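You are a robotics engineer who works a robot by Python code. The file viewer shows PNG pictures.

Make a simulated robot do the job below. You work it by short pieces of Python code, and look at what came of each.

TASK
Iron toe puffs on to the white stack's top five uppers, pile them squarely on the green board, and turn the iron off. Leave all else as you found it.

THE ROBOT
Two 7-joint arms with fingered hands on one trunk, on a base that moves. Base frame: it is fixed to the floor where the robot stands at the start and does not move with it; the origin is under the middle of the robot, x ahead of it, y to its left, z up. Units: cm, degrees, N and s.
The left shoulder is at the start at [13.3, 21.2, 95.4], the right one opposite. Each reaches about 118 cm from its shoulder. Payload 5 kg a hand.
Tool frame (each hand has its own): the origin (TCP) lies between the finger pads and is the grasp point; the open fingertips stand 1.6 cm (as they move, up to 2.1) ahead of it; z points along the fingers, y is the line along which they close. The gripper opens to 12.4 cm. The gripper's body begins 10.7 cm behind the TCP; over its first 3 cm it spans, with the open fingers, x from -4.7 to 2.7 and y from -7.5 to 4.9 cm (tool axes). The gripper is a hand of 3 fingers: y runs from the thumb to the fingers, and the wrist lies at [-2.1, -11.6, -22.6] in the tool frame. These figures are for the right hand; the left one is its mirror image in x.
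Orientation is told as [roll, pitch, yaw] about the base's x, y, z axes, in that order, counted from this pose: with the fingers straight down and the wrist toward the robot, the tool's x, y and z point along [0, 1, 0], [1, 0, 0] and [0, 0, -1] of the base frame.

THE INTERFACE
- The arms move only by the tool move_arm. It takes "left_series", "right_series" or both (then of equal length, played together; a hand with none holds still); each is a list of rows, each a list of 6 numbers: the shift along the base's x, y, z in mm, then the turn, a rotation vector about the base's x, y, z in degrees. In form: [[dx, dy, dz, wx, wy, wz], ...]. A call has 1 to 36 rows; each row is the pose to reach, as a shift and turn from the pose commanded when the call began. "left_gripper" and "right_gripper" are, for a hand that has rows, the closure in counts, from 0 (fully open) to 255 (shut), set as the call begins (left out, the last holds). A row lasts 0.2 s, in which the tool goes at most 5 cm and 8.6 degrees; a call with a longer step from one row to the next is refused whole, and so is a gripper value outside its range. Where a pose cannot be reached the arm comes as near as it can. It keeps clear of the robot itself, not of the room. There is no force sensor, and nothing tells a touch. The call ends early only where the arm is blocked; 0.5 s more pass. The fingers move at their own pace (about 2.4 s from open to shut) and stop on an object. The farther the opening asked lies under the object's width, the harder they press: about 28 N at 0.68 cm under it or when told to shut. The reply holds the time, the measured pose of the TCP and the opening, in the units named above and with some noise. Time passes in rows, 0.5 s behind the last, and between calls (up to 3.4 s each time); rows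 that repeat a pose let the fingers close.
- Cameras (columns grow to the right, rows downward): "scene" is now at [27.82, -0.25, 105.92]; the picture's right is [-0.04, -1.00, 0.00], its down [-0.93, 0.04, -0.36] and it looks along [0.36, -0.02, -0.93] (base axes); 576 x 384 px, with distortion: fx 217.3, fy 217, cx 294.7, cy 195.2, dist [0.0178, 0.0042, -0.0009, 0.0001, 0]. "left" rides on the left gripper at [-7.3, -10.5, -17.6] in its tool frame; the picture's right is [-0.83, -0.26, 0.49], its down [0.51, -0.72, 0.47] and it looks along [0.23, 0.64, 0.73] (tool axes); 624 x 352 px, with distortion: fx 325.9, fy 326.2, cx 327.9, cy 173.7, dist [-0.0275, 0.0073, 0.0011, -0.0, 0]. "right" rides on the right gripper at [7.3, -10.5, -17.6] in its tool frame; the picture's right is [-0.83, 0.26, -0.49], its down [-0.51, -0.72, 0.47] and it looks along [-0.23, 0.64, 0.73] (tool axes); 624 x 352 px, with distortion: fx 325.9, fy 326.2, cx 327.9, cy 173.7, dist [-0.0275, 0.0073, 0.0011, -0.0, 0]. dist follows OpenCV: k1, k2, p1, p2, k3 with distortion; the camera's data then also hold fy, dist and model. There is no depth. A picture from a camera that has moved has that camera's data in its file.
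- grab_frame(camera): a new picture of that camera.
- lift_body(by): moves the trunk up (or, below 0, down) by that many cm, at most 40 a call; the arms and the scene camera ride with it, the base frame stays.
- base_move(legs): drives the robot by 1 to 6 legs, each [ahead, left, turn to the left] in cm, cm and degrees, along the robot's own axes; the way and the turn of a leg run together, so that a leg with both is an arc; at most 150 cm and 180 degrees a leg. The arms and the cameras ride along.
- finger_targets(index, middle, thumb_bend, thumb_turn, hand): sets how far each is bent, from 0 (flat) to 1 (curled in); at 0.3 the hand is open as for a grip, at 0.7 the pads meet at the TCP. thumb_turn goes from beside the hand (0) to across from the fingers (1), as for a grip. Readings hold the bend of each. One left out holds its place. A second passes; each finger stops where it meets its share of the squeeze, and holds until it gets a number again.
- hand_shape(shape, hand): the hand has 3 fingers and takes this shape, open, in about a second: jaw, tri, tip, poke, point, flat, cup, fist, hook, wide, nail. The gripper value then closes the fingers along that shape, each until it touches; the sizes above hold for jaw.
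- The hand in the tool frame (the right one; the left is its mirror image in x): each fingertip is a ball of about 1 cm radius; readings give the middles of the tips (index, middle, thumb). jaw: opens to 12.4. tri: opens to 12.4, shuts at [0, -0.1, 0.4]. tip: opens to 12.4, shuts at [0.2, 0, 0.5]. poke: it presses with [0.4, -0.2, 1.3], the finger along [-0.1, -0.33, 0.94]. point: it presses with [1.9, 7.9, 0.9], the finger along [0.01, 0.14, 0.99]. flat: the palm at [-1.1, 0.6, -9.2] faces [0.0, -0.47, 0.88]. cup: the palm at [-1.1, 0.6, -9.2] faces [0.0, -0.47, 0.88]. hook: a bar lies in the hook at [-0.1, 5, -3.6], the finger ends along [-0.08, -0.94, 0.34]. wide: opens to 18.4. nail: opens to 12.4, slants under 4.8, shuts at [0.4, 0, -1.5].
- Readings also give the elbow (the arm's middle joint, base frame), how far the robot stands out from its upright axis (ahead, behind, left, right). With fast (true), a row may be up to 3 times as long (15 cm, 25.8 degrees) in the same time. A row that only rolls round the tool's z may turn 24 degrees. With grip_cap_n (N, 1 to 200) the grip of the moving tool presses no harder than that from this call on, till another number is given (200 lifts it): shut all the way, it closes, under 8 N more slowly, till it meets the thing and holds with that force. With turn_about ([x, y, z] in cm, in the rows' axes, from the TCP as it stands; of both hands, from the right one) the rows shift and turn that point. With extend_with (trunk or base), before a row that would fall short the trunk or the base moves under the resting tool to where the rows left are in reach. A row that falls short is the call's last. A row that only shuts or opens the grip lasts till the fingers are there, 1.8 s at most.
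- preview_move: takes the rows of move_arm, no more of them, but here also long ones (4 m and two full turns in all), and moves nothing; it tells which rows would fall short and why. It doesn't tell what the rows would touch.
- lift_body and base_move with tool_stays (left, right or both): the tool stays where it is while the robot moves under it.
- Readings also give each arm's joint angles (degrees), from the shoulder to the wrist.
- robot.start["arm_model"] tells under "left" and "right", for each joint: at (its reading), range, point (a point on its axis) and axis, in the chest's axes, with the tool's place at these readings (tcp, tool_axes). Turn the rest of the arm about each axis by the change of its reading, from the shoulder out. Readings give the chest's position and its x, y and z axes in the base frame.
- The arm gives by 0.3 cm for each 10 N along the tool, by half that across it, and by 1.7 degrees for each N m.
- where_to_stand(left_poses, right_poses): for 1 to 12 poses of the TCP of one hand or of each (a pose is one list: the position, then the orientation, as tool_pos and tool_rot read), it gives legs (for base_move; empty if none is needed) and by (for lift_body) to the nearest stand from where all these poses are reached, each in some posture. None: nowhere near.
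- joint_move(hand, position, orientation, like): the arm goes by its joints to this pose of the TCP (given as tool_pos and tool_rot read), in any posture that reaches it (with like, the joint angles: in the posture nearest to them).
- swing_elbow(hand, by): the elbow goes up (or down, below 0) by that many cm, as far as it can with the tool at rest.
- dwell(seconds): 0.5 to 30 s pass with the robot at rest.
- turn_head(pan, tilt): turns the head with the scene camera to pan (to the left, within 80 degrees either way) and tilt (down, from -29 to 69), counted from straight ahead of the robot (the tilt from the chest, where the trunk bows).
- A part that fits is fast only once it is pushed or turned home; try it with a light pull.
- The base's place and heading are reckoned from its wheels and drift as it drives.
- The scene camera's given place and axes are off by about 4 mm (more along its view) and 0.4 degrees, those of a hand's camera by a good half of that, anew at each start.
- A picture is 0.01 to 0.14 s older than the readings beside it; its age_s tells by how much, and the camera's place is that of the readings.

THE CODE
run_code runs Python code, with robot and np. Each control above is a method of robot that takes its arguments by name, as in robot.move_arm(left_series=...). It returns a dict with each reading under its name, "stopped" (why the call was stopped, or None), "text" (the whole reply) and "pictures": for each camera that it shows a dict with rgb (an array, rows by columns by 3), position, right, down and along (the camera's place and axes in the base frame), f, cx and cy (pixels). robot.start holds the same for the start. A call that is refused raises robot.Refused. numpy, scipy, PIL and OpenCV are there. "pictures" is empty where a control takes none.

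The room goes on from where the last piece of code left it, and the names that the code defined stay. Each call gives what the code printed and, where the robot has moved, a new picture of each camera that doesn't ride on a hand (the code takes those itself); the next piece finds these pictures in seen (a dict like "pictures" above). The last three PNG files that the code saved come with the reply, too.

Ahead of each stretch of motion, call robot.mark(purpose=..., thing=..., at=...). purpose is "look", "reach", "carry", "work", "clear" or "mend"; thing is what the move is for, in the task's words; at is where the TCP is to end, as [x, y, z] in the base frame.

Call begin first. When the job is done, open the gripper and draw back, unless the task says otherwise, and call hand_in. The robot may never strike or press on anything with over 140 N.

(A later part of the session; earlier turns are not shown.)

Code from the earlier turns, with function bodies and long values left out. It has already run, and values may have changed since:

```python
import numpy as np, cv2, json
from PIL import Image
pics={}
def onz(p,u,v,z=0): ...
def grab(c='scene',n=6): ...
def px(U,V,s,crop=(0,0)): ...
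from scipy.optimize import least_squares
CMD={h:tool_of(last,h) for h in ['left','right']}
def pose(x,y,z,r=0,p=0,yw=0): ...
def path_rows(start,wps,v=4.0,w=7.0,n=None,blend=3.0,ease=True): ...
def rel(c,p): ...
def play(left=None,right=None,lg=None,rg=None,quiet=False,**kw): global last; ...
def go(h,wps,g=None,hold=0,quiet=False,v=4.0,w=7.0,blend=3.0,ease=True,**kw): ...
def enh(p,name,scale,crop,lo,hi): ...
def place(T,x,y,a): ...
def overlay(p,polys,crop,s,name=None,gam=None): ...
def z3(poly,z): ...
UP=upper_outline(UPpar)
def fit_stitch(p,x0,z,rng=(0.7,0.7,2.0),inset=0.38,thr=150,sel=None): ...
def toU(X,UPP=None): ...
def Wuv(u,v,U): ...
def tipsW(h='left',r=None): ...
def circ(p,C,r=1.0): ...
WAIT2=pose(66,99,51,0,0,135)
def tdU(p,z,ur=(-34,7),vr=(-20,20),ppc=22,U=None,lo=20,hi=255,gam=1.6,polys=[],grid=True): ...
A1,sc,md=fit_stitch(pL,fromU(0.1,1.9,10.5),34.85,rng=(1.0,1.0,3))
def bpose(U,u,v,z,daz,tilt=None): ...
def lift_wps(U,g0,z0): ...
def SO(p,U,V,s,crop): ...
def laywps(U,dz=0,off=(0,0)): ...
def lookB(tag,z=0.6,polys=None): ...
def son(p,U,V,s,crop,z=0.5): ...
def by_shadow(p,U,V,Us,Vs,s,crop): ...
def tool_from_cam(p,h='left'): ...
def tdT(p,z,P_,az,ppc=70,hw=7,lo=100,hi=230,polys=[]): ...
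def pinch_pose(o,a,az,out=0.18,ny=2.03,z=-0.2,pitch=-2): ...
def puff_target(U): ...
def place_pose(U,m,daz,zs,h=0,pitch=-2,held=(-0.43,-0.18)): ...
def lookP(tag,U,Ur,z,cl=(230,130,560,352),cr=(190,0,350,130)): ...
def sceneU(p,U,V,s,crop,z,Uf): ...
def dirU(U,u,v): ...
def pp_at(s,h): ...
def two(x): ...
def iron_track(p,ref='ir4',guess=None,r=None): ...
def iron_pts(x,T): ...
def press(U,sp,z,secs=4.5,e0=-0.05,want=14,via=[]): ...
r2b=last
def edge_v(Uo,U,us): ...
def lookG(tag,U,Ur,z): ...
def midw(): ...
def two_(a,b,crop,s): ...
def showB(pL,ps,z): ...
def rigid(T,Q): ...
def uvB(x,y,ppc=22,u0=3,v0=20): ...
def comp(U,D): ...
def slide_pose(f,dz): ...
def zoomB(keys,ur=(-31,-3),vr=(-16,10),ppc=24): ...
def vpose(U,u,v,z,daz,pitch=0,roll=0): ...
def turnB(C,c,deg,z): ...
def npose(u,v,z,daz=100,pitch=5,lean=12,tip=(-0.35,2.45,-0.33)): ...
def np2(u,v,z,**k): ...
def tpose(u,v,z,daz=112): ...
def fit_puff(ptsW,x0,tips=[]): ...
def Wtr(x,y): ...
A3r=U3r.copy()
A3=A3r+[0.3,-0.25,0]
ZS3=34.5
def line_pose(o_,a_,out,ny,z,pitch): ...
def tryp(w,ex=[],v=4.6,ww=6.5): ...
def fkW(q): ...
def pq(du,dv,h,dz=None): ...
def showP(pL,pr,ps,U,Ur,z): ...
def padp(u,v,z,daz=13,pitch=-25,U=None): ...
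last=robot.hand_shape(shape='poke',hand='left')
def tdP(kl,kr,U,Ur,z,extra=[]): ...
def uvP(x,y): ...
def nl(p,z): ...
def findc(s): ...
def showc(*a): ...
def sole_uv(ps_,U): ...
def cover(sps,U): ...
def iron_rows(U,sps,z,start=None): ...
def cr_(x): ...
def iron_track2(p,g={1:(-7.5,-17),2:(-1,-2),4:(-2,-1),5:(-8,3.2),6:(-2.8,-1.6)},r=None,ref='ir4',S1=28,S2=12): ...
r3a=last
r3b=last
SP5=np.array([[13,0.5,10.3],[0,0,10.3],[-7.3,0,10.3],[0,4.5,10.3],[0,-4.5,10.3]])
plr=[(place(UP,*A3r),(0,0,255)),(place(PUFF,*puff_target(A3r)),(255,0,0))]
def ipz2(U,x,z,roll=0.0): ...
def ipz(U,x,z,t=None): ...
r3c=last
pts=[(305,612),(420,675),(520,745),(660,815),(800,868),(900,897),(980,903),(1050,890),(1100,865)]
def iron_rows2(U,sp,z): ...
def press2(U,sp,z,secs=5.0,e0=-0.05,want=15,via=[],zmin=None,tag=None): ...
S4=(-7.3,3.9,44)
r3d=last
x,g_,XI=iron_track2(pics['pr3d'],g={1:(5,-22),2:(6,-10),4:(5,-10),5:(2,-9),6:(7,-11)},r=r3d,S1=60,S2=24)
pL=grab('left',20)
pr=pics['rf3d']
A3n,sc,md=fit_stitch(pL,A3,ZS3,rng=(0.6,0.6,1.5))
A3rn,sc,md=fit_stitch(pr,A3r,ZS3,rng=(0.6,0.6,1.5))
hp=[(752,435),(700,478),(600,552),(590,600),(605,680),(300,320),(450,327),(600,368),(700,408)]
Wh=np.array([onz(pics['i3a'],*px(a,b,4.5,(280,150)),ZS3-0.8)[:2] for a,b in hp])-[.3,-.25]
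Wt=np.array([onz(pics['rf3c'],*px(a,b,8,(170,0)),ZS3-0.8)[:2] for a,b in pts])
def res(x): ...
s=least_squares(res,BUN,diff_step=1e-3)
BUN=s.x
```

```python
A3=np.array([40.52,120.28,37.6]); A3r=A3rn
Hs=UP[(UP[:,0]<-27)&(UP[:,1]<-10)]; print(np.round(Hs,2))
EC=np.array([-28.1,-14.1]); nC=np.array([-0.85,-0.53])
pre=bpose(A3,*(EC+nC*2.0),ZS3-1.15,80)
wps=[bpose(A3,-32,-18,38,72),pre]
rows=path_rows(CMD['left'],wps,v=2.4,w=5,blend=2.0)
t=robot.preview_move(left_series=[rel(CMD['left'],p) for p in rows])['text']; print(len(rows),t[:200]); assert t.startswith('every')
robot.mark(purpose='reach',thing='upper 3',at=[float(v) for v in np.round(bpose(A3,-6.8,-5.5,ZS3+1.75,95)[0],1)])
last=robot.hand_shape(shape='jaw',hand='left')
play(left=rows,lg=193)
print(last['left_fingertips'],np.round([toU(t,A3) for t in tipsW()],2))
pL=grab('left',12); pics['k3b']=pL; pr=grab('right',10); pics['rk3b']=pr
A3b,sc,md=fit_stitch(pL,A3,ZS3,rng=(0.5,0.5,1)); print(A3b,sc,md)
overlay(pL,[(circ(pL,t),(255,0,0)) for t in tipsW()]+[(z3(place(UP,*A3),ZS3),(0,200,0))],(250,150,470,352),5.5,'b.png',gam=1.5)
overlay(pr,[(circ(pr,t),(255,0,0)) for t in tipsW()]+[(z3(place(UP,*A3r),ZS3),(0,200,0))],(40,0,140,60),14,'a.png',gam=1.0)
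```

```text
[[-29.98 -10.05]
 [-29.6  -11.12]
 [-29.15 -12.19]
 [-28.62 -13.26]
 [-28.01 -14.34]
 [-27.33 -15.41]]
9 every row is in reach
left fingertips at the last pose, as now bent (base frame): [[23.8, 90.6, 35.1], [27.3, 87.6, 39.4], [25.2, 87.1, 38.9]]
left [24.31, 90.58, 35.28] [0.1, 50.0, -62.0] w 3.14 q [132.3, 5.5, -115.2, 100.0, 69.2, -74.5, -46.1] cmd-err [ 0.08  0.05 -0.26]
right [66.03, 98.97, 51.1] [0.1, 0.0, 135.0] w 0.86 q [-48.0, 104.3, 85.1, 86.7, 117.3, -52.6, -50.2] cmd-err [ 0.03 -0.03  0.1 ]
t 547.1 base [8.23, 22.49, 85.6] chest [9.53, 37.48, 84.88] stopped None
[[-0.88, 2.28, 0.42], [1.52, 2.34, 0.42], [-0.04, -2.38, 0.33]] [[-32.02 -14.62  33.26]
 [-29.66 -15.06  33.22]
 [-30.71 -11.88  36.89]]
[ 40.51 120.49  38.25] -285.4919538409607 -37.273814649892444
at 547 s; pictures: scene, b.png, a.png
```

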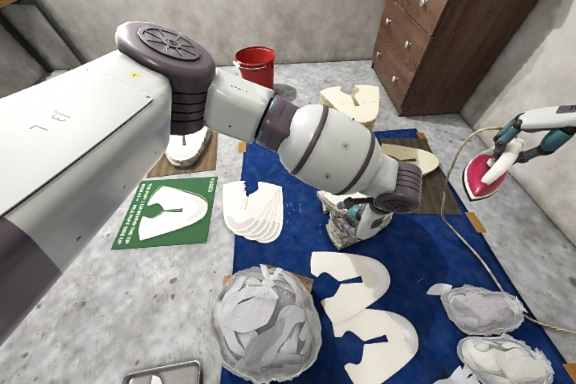

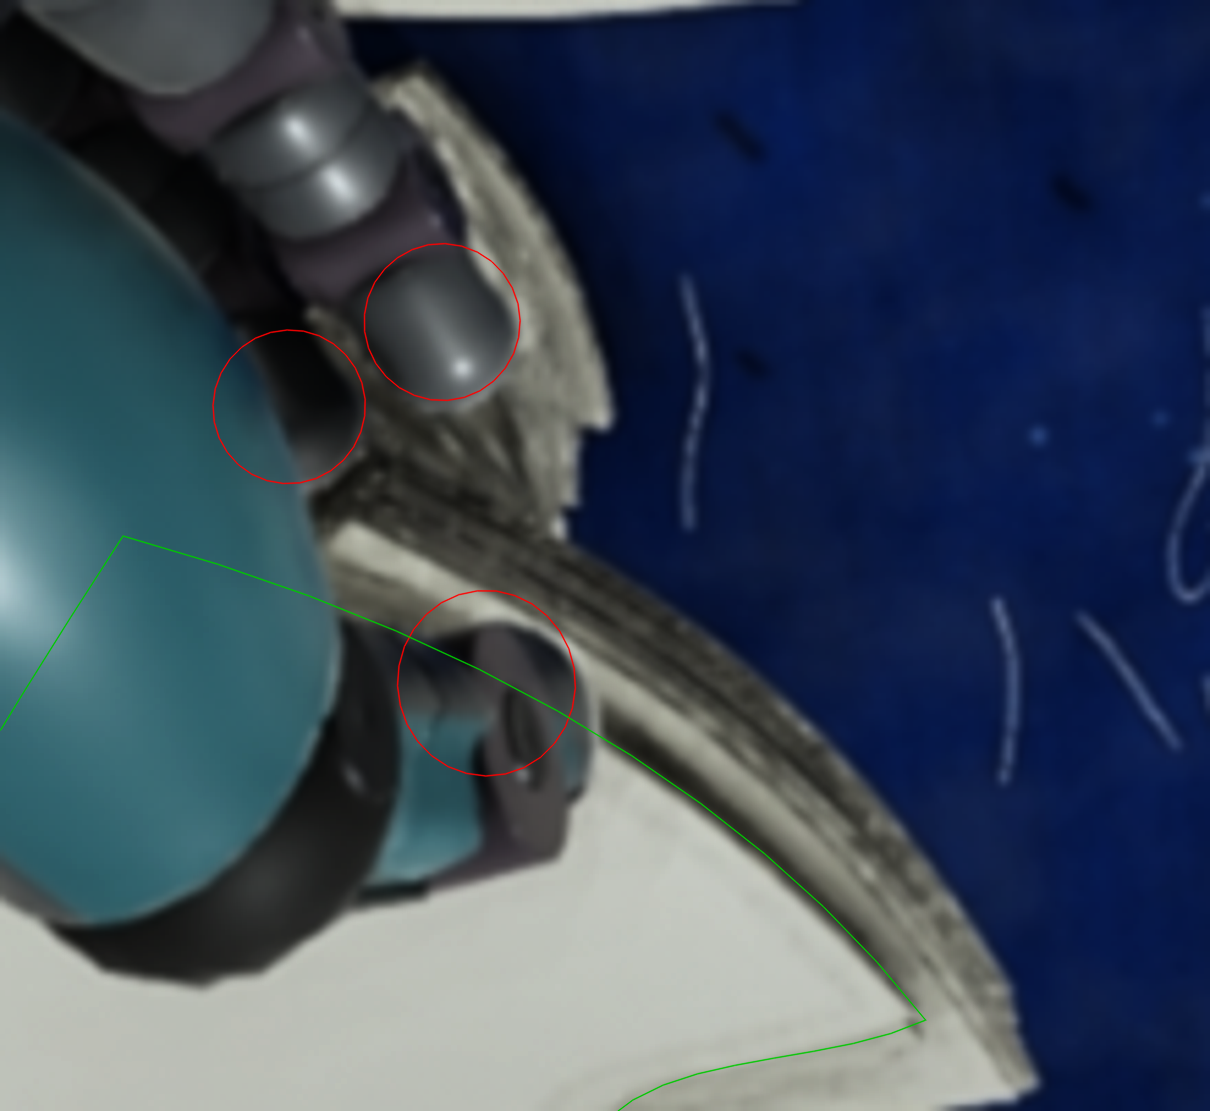

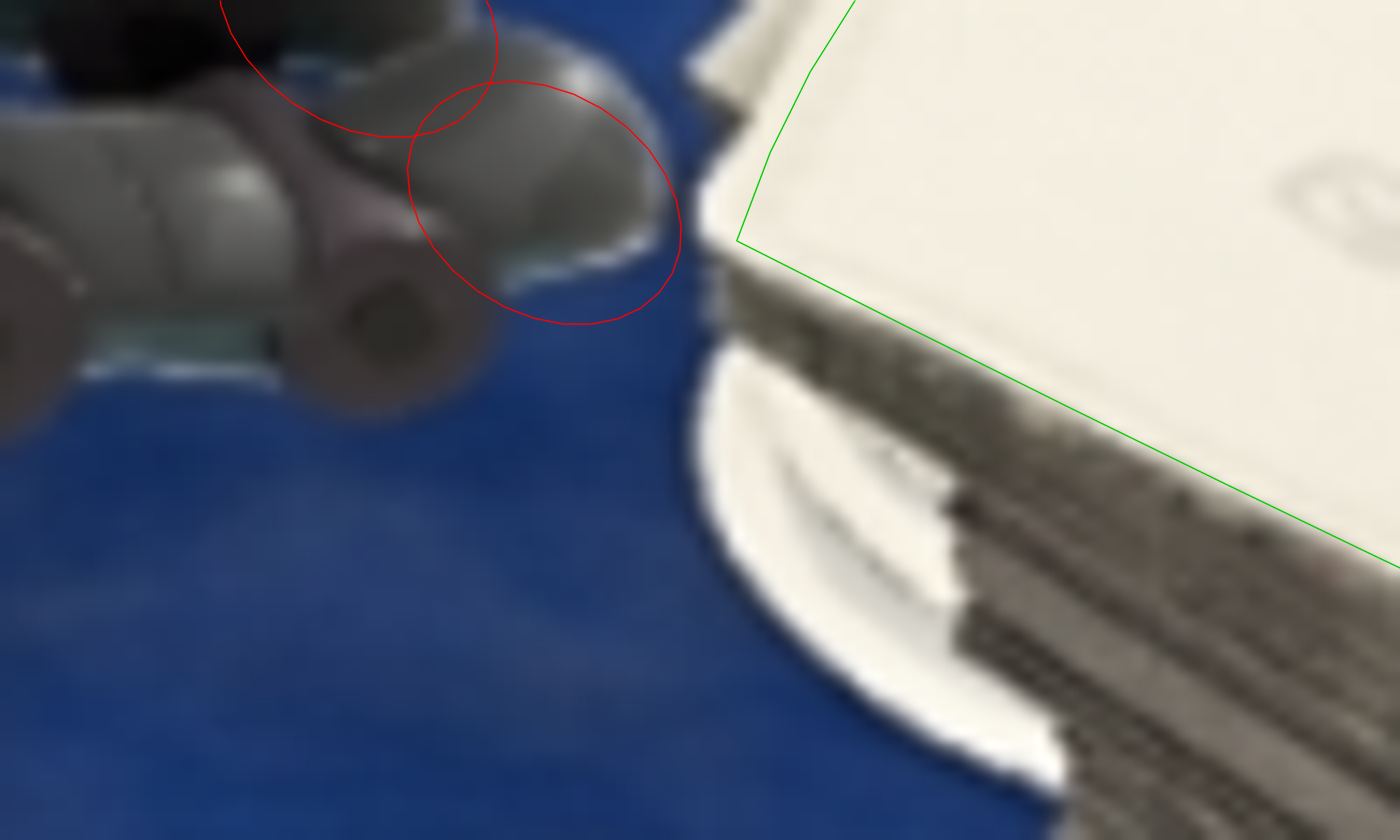

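```python
bc=toU(onz(pL,*px(352,522,5.5,(250,150)),ZS3-0.8),A3); print('bundle corner',np.round(bc,2))
print('edge diff',np.round(toU(Wuv(*EC,A3b),A3)[:2]-EC,2))
EC=np.array([-28.0,-14.35]); nC=np.array([-0.865,-0.5])
def bq3(d,z,U=None): return bpose(A3 if U is None else U,*(EC+nC*d),z,80)
bm=EC+nC*0.9; print('clear mid',np.linalg.norm(bm-bc[:2]),'index',np.linalg.norm(bm+[-2.36,0.44]-bc[:2]))
assert np.linalg.norm(bm-bc[:2])>1.3
rows=path_rows(CMD['left'],[bq3(0.92,ZS3-1.0)],v=0.7); rows+=[rows[-1]]; rows+=path_rows(rows[-1],[bq3(0.92,ZS3+0.35),bq3(0.55,ZS3+1.4)],v=0.55,blend=0.3)
play(left=rows)
print(np.round([toU(t,A3) for t in tipsW()],2))
pL=grab('left',10); pics['k3c']=pL; pr=grab('right',10); pics['rk3c']=pr
overlay(pL,[(circ(pL,t),(255,0,0)) for t in tipsW()]+[(z3(place(UP,*A3),ZS3),(0,200,0))],(250,150,470,352),5.5,'b.png',gam=1.5)
overlay(pr,[(z3(place(UP,*A3r),ZS3),(0,200,0))],(50,0,170,70),12,'a.png',gam=1.0)
```

```text
bundle corner [-29.38 -13.44  33.7 ]
edge diff [ 0.28 -0.15]
clear mid 1.4873046169276574 index 1.985639655452377
left [24.94, 91.9, 38.09] [0.2, 50.0, -61.9] w 3.17 q [134.4, 5.4, -113.8, 99.6, 71.7, -75.2, -47.8] cmd-err [-0.02  0.14  0.  ]
right [66.03, 98.97, 51.11] [0.1, 0.0, 135.0] w 0.86 q [-47.8, 104.2, 85.2, 86.8, 117.2, -52.7, -50.1] cmd-err [ 0.03 -0.03  0.11]
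t 549.6 base [8.23, 22.49, 85.6] chest [9.39, 37.76, 84.64] stopped None
[[-30.64 -13.95  35.9 ]
 [-28.34 -14.5   35.95]
 [-29.34 -11.17  39.94]]
at 550 s; pictures: scene, b.png, a.png
```

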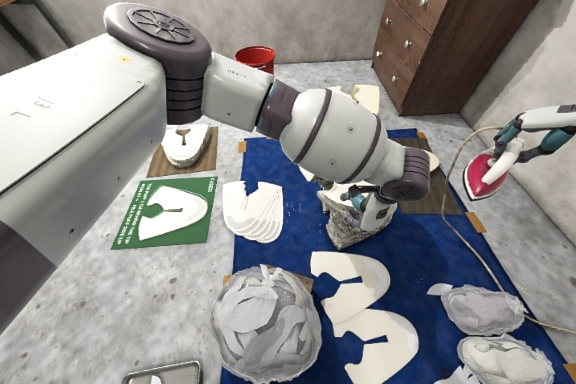

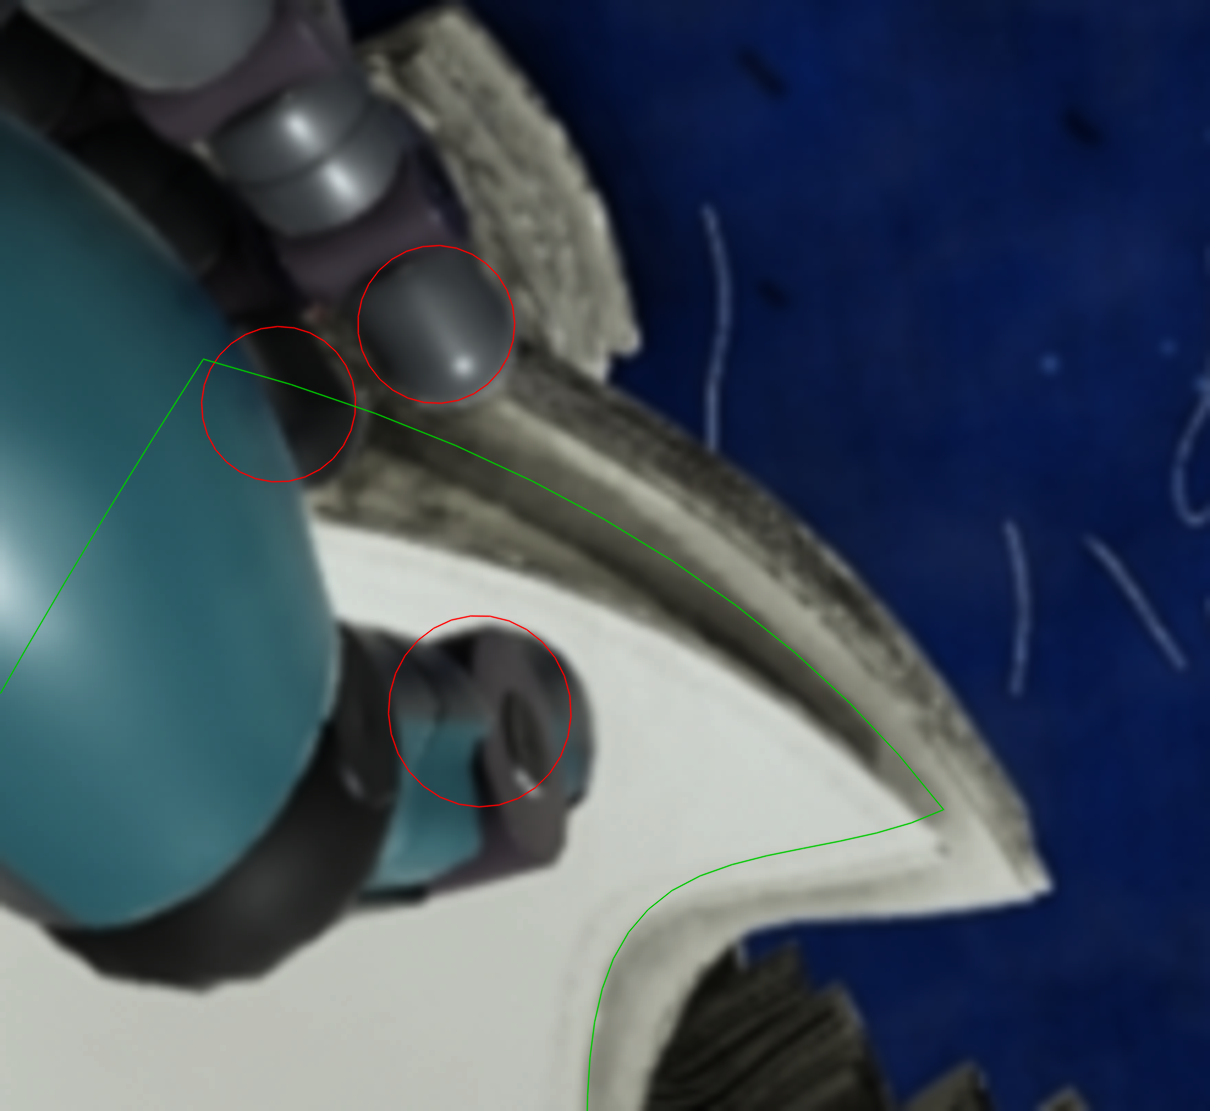

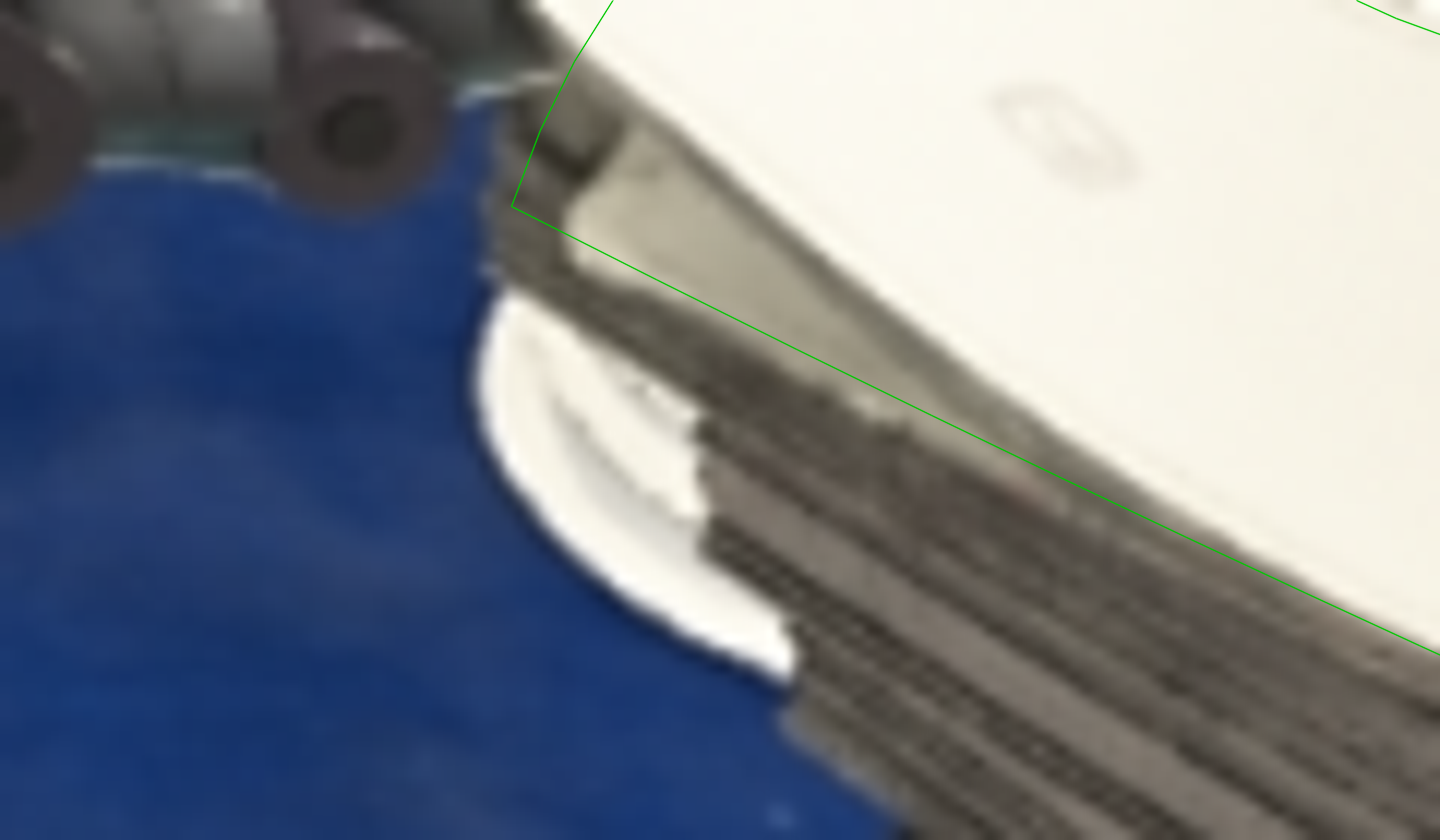

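```python
a_=pics['rk3b']; b_=pics['rk3c']
def crp(p,c,s): return np.array(Image.fromarray(p['rgb']).crop(c).resize((int((c[2]-c[0])*s),int((c[3]-c[1])*s)),Image.LANCZOS))
b2=grab('right',40); pics['rk3c']=b2
def gm(x,lo,hi): return (np.clip((x.astype(float)-lo)/(hi-lo),0,1)*255).astype(np.uint8)
Image.fromarray(np.vstack([gm(crp(a_,(80,0,160,45),18),40,200),gm(crp(b2,(80,0,160,45),18),40,200)])).save('a.png')
for nm,uv,z_ in [('orig corner',px(700,215,14,(40,0)),ZS3),('rem corner (1)',px(567,235,12,(50,0)),ZS3-0.2),('rem corner (2)',px(567,235,12,(50,0)),ZS3-0.4)]:
    print(nm,np.round(toU(onz(b2,*uv,z_),A3r),2))
pL=grab('left',40); pics['k3c']=pL
enh(pL,'b.png',10,(295,205,440,320),20,220)
```

```text
orig corner [-27.68 -15.42  34.5 ]
rem corner (1) [-26.96 -15.1   34.3 ]
rem corner (2) [-27.12 -14.93  34.1 ]
at 550 s; pictures: a.png, b.png
```

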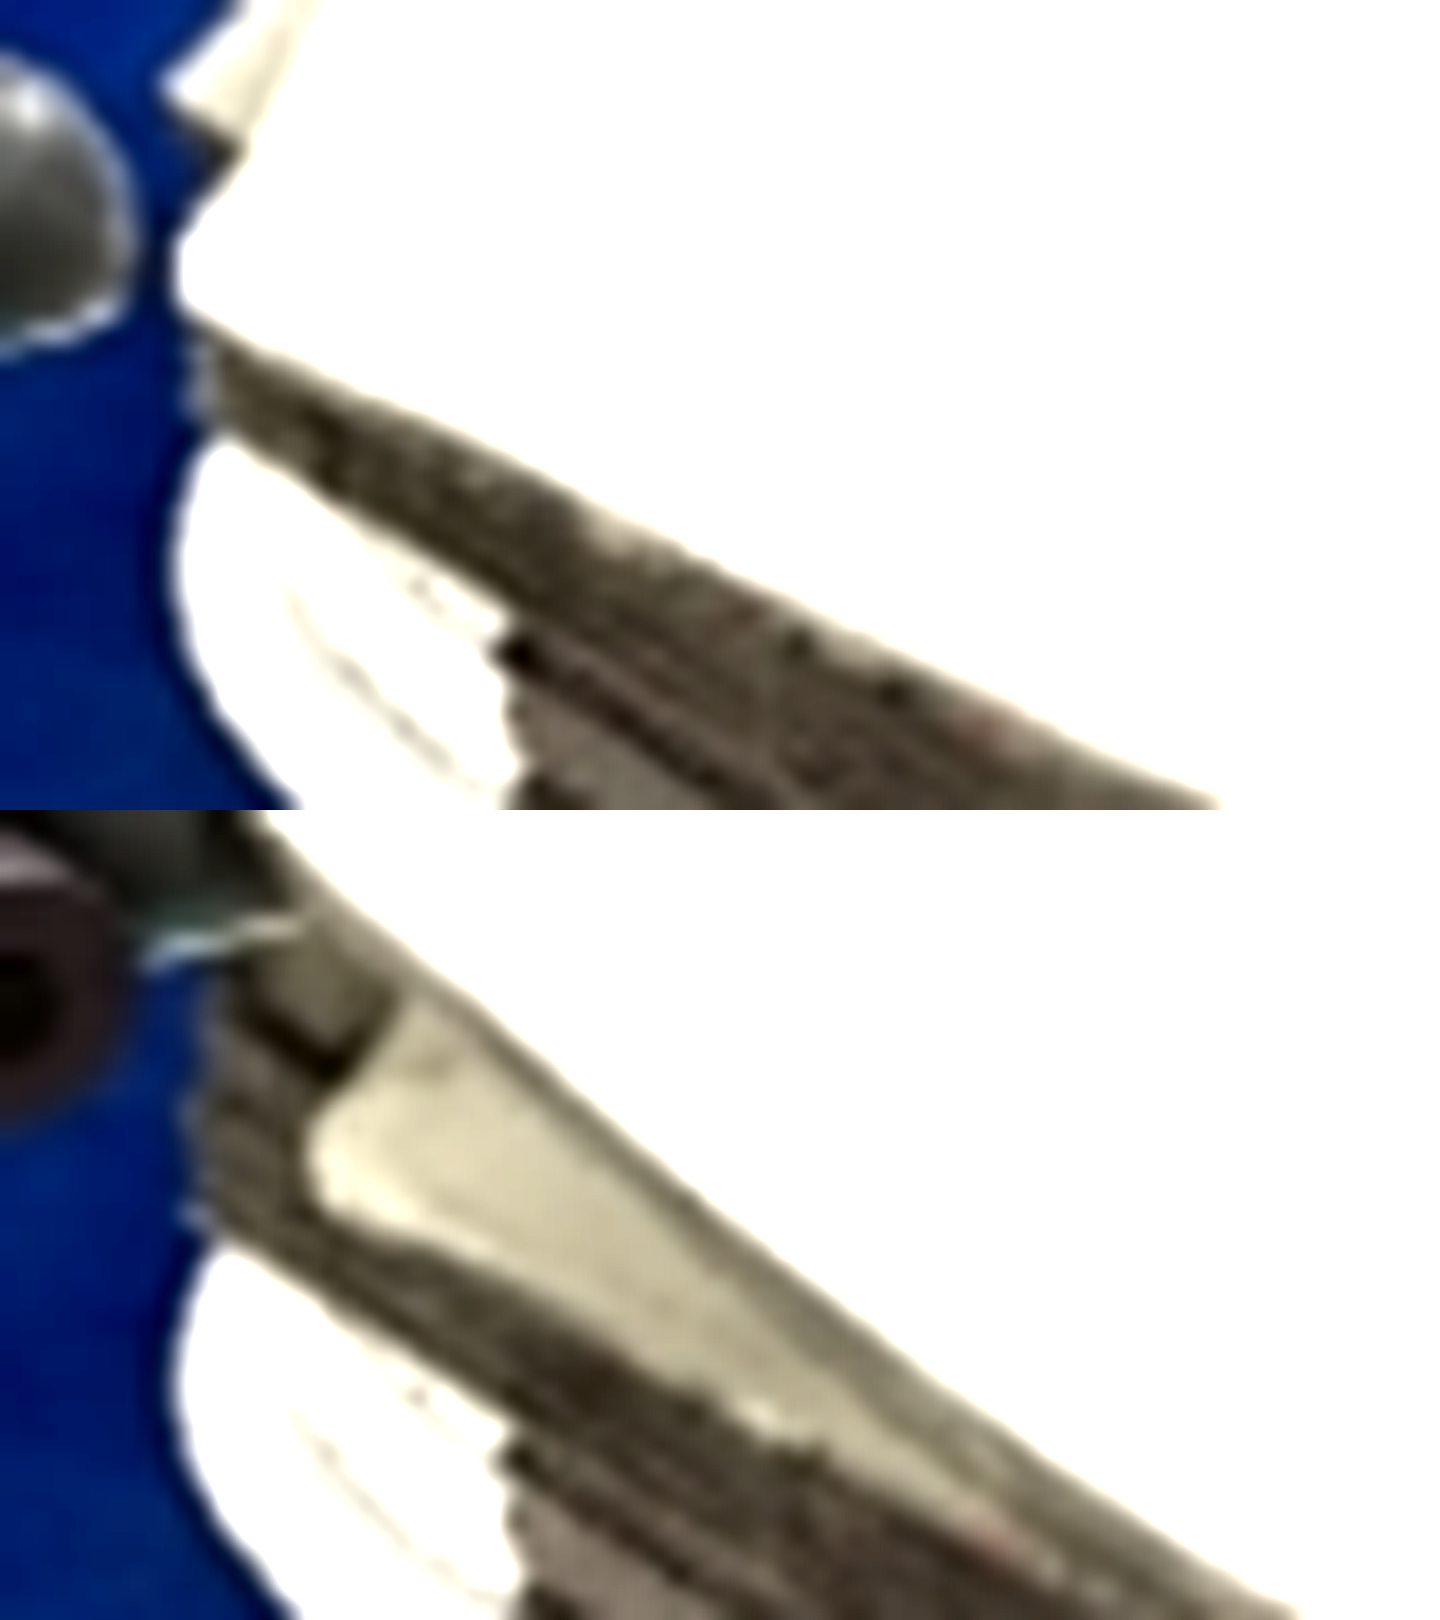

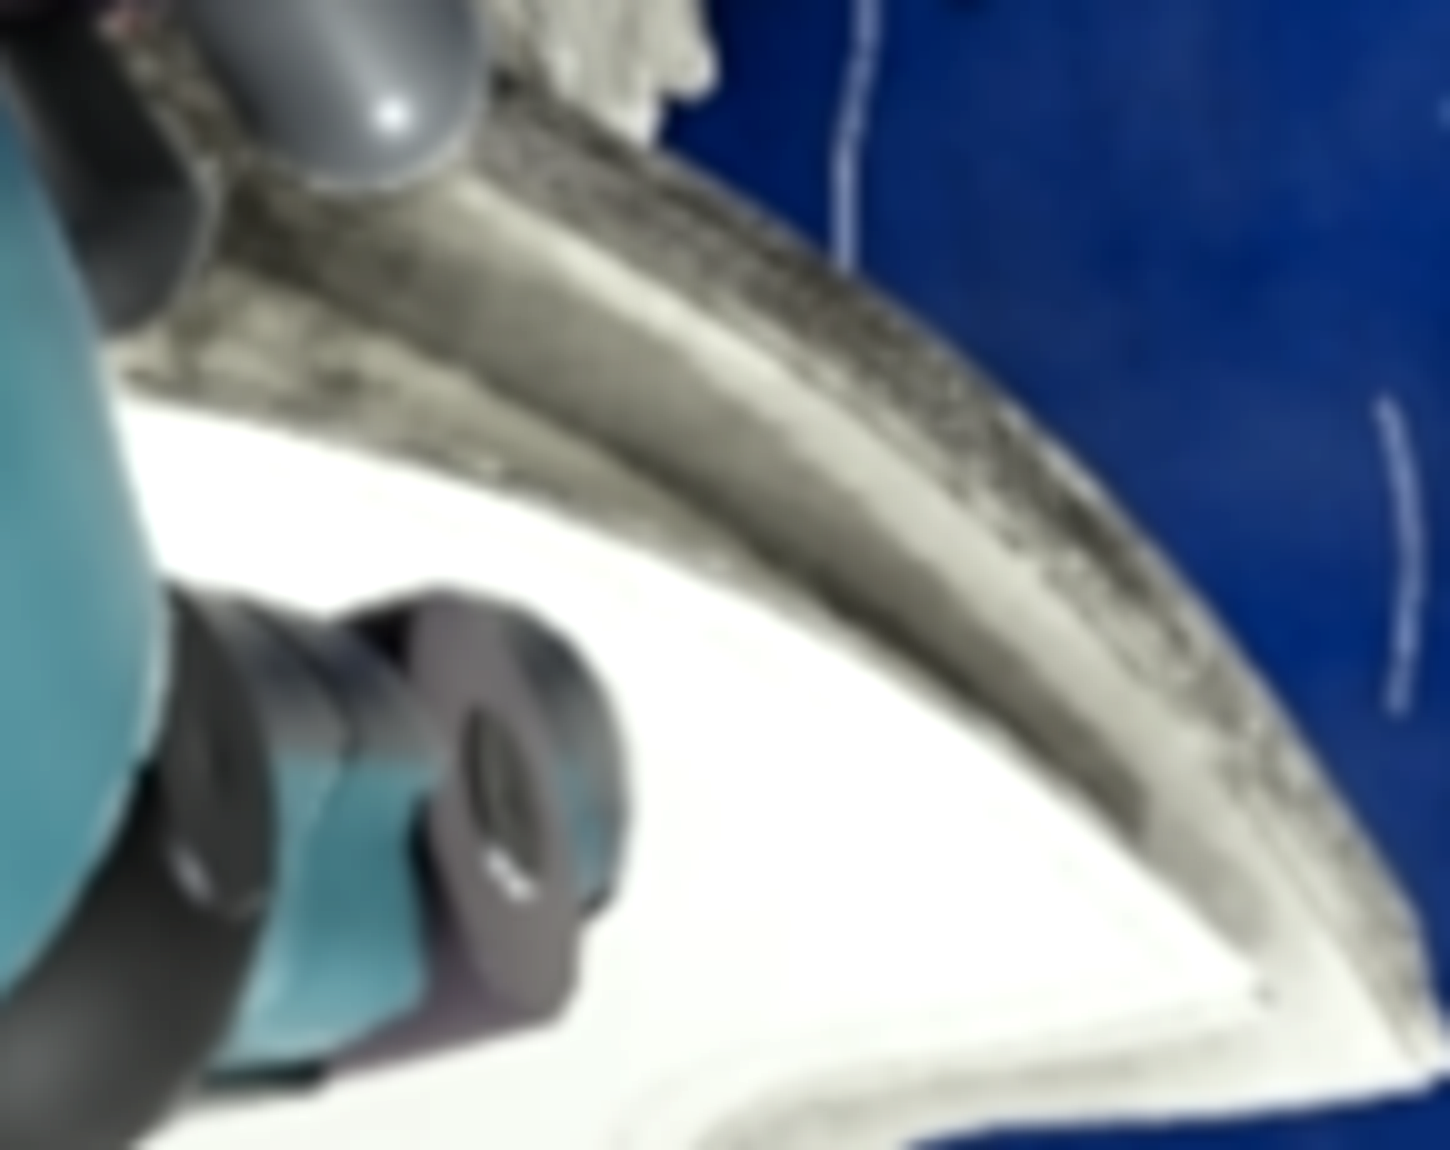

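```python
def off_heel(p,uvs,U,z):
    S=(UP*100).astype(np.float32)
    return np.round([cv2.pointPolygonTest(S,tuple(float(c) for c in toU(onz(p,*uv,z),U)[:2]*100),True)/100 for uv in uvs],2)
uvs=[px(a,b,10,(295,205)) for a,b in [(240,255),(400,340),(520,410),(640,472),(750,545)]]
for z_ in (ZS3-0.2,ZS3-0.4): print('remaining',z_,off_heel(pL,uvs,A3,z_), np.round(toU(onz(pL,*uvs[2],z_),A3),1))
a_=pics['k3b']
Image.fromarray(np.hstack([tdU(k,ZS3-0.2,ur=(-32.5,-25),vr=(-15,-2),ppc=64,U=A3,polys=[(place(UP,*A3),(0,0,255))],lo=20,hi=230,gam=1.0) for k in (a_,pL)])).save('a.png')
Image.fromarray(np.hstack([tdU(k,ZS3-0.2,ur=(-30,-16),vr=(-17.5,-9.5),ppc=70,U=A3r,polys=[(place(UP,*A3r),(0,0,255))],lo=30,hi=250,gam=1.0) for k in (pics['rk3b'],b2)])).save('b.png')
print(pL['position'],np.round(toU(np.array(pL['position']),A3),1),np.round(toU(np.array(b2['position']),A3),1))
```

```text
remaining 34.3 [0.49 0.63 0.72 0.68 0.71] [-29.1 -10.5  34.3]
remaining 34.1 [0.58 0.72 0.81 0.77 0.79] [-29.  -10.4  34.1]
[21.52 82.65 57.22] [-38.  -18.2  57.2] [  1.5 -43.7  68.8]
at 550 s; pictures: a.png, b.png
```

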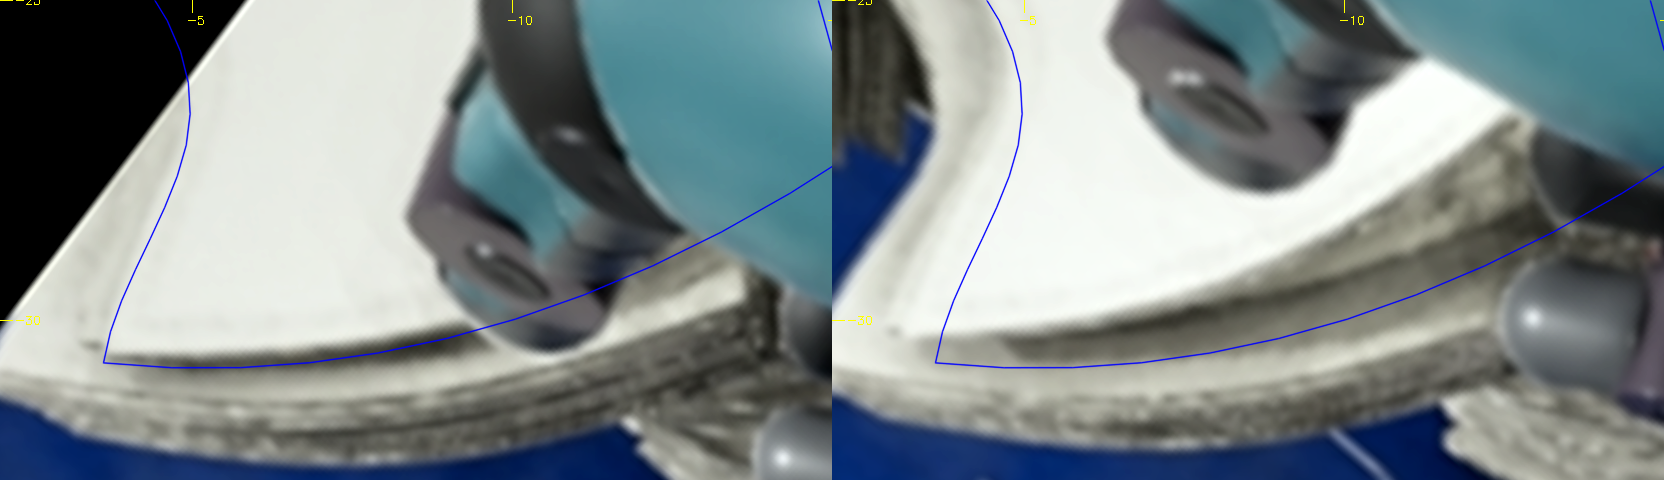

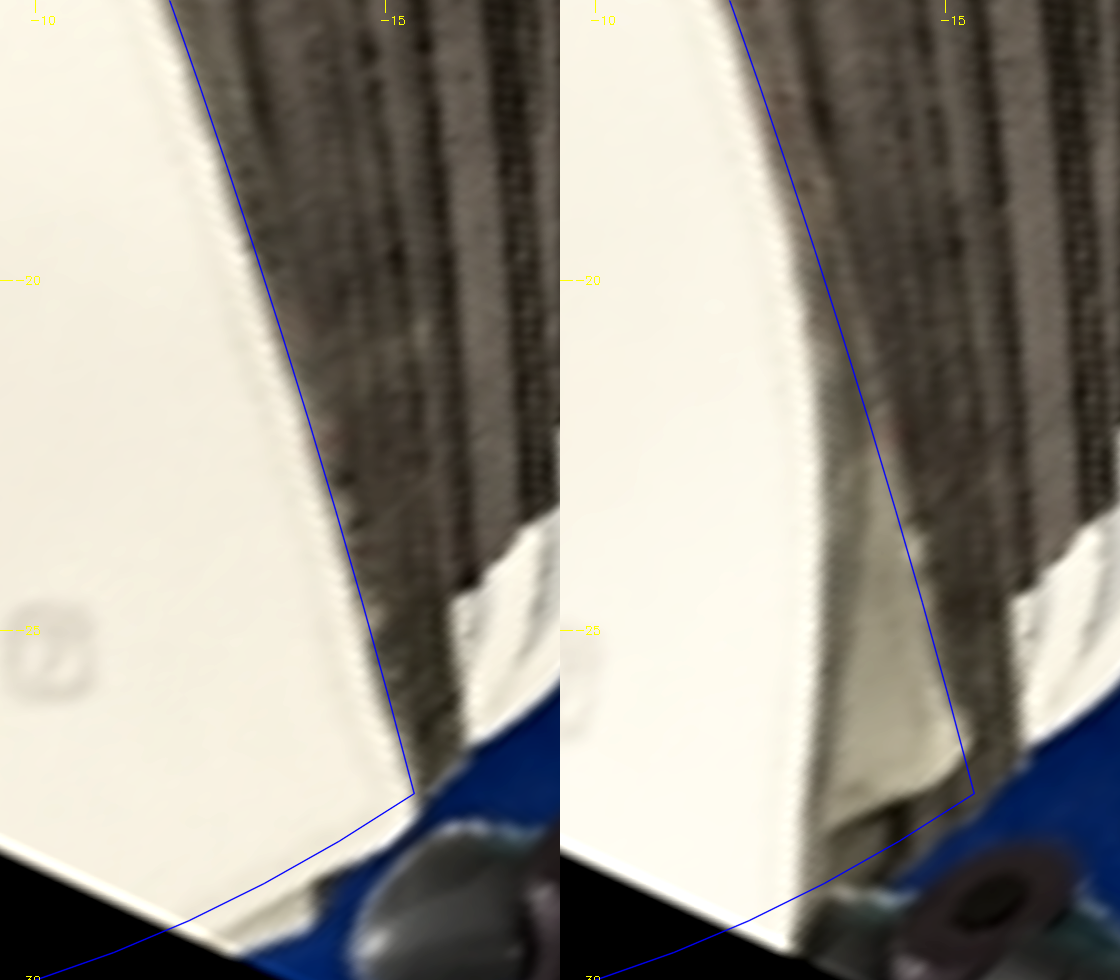

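```python
print([k for k in pics if k.startswith('u') or k.startswith('ru')])
Image.fromarray(np.vstack([np.hstack([tdU(pics[k],34.65,ur=(-32.5,-25),vr=(-15,-2),ppc=64,U=A1,polys=[(place(UP,*A1),(0,0,255))],lo=20,hi=230,gam=1.0) for k in ('u13','u14')]),np.hstack([tdU(k,ZS3-0.2,ur=(-32.5,-25),vr=(-15,-2),ppc=64,U=A3,polys=[(place(UP,*A3),(0,0,255))],lo=20,hi=230,gam=1.0) for k in (a_,pL)])])).save('a.png')
print(np.round(toU(np.array(pics['u14']['position']),A1),1))
Image.fromarray(np.vstack([gm(crp(pics['ru14'],(60,0,220,80),9),30,230),gm(crp(b2,(60,0,220,80),9),30,230)])).save('b.png')
enh(pL,'c.png',18,(300,228,380,280),40,170)
```

```text
['u1', 'ru1', 'u2', 'ru2', 'u3', 'ru3', 'u4', 'ru4', 'u5', 'ru5', 'u6', 'ru6', 'ru7', 'u7', 'ru8', 'u8', 'ru9', 'u9', 'ru10', 'u10', 'u11', 'ru12', 'u12', 'u13', 'u14', 'ru14', 'u15', 'ru15', 'u16', 'u17', 'ru17']
[-41.4  -6.4  57.7]
at 550 s; pictures: a.png, b.png, c.png
```

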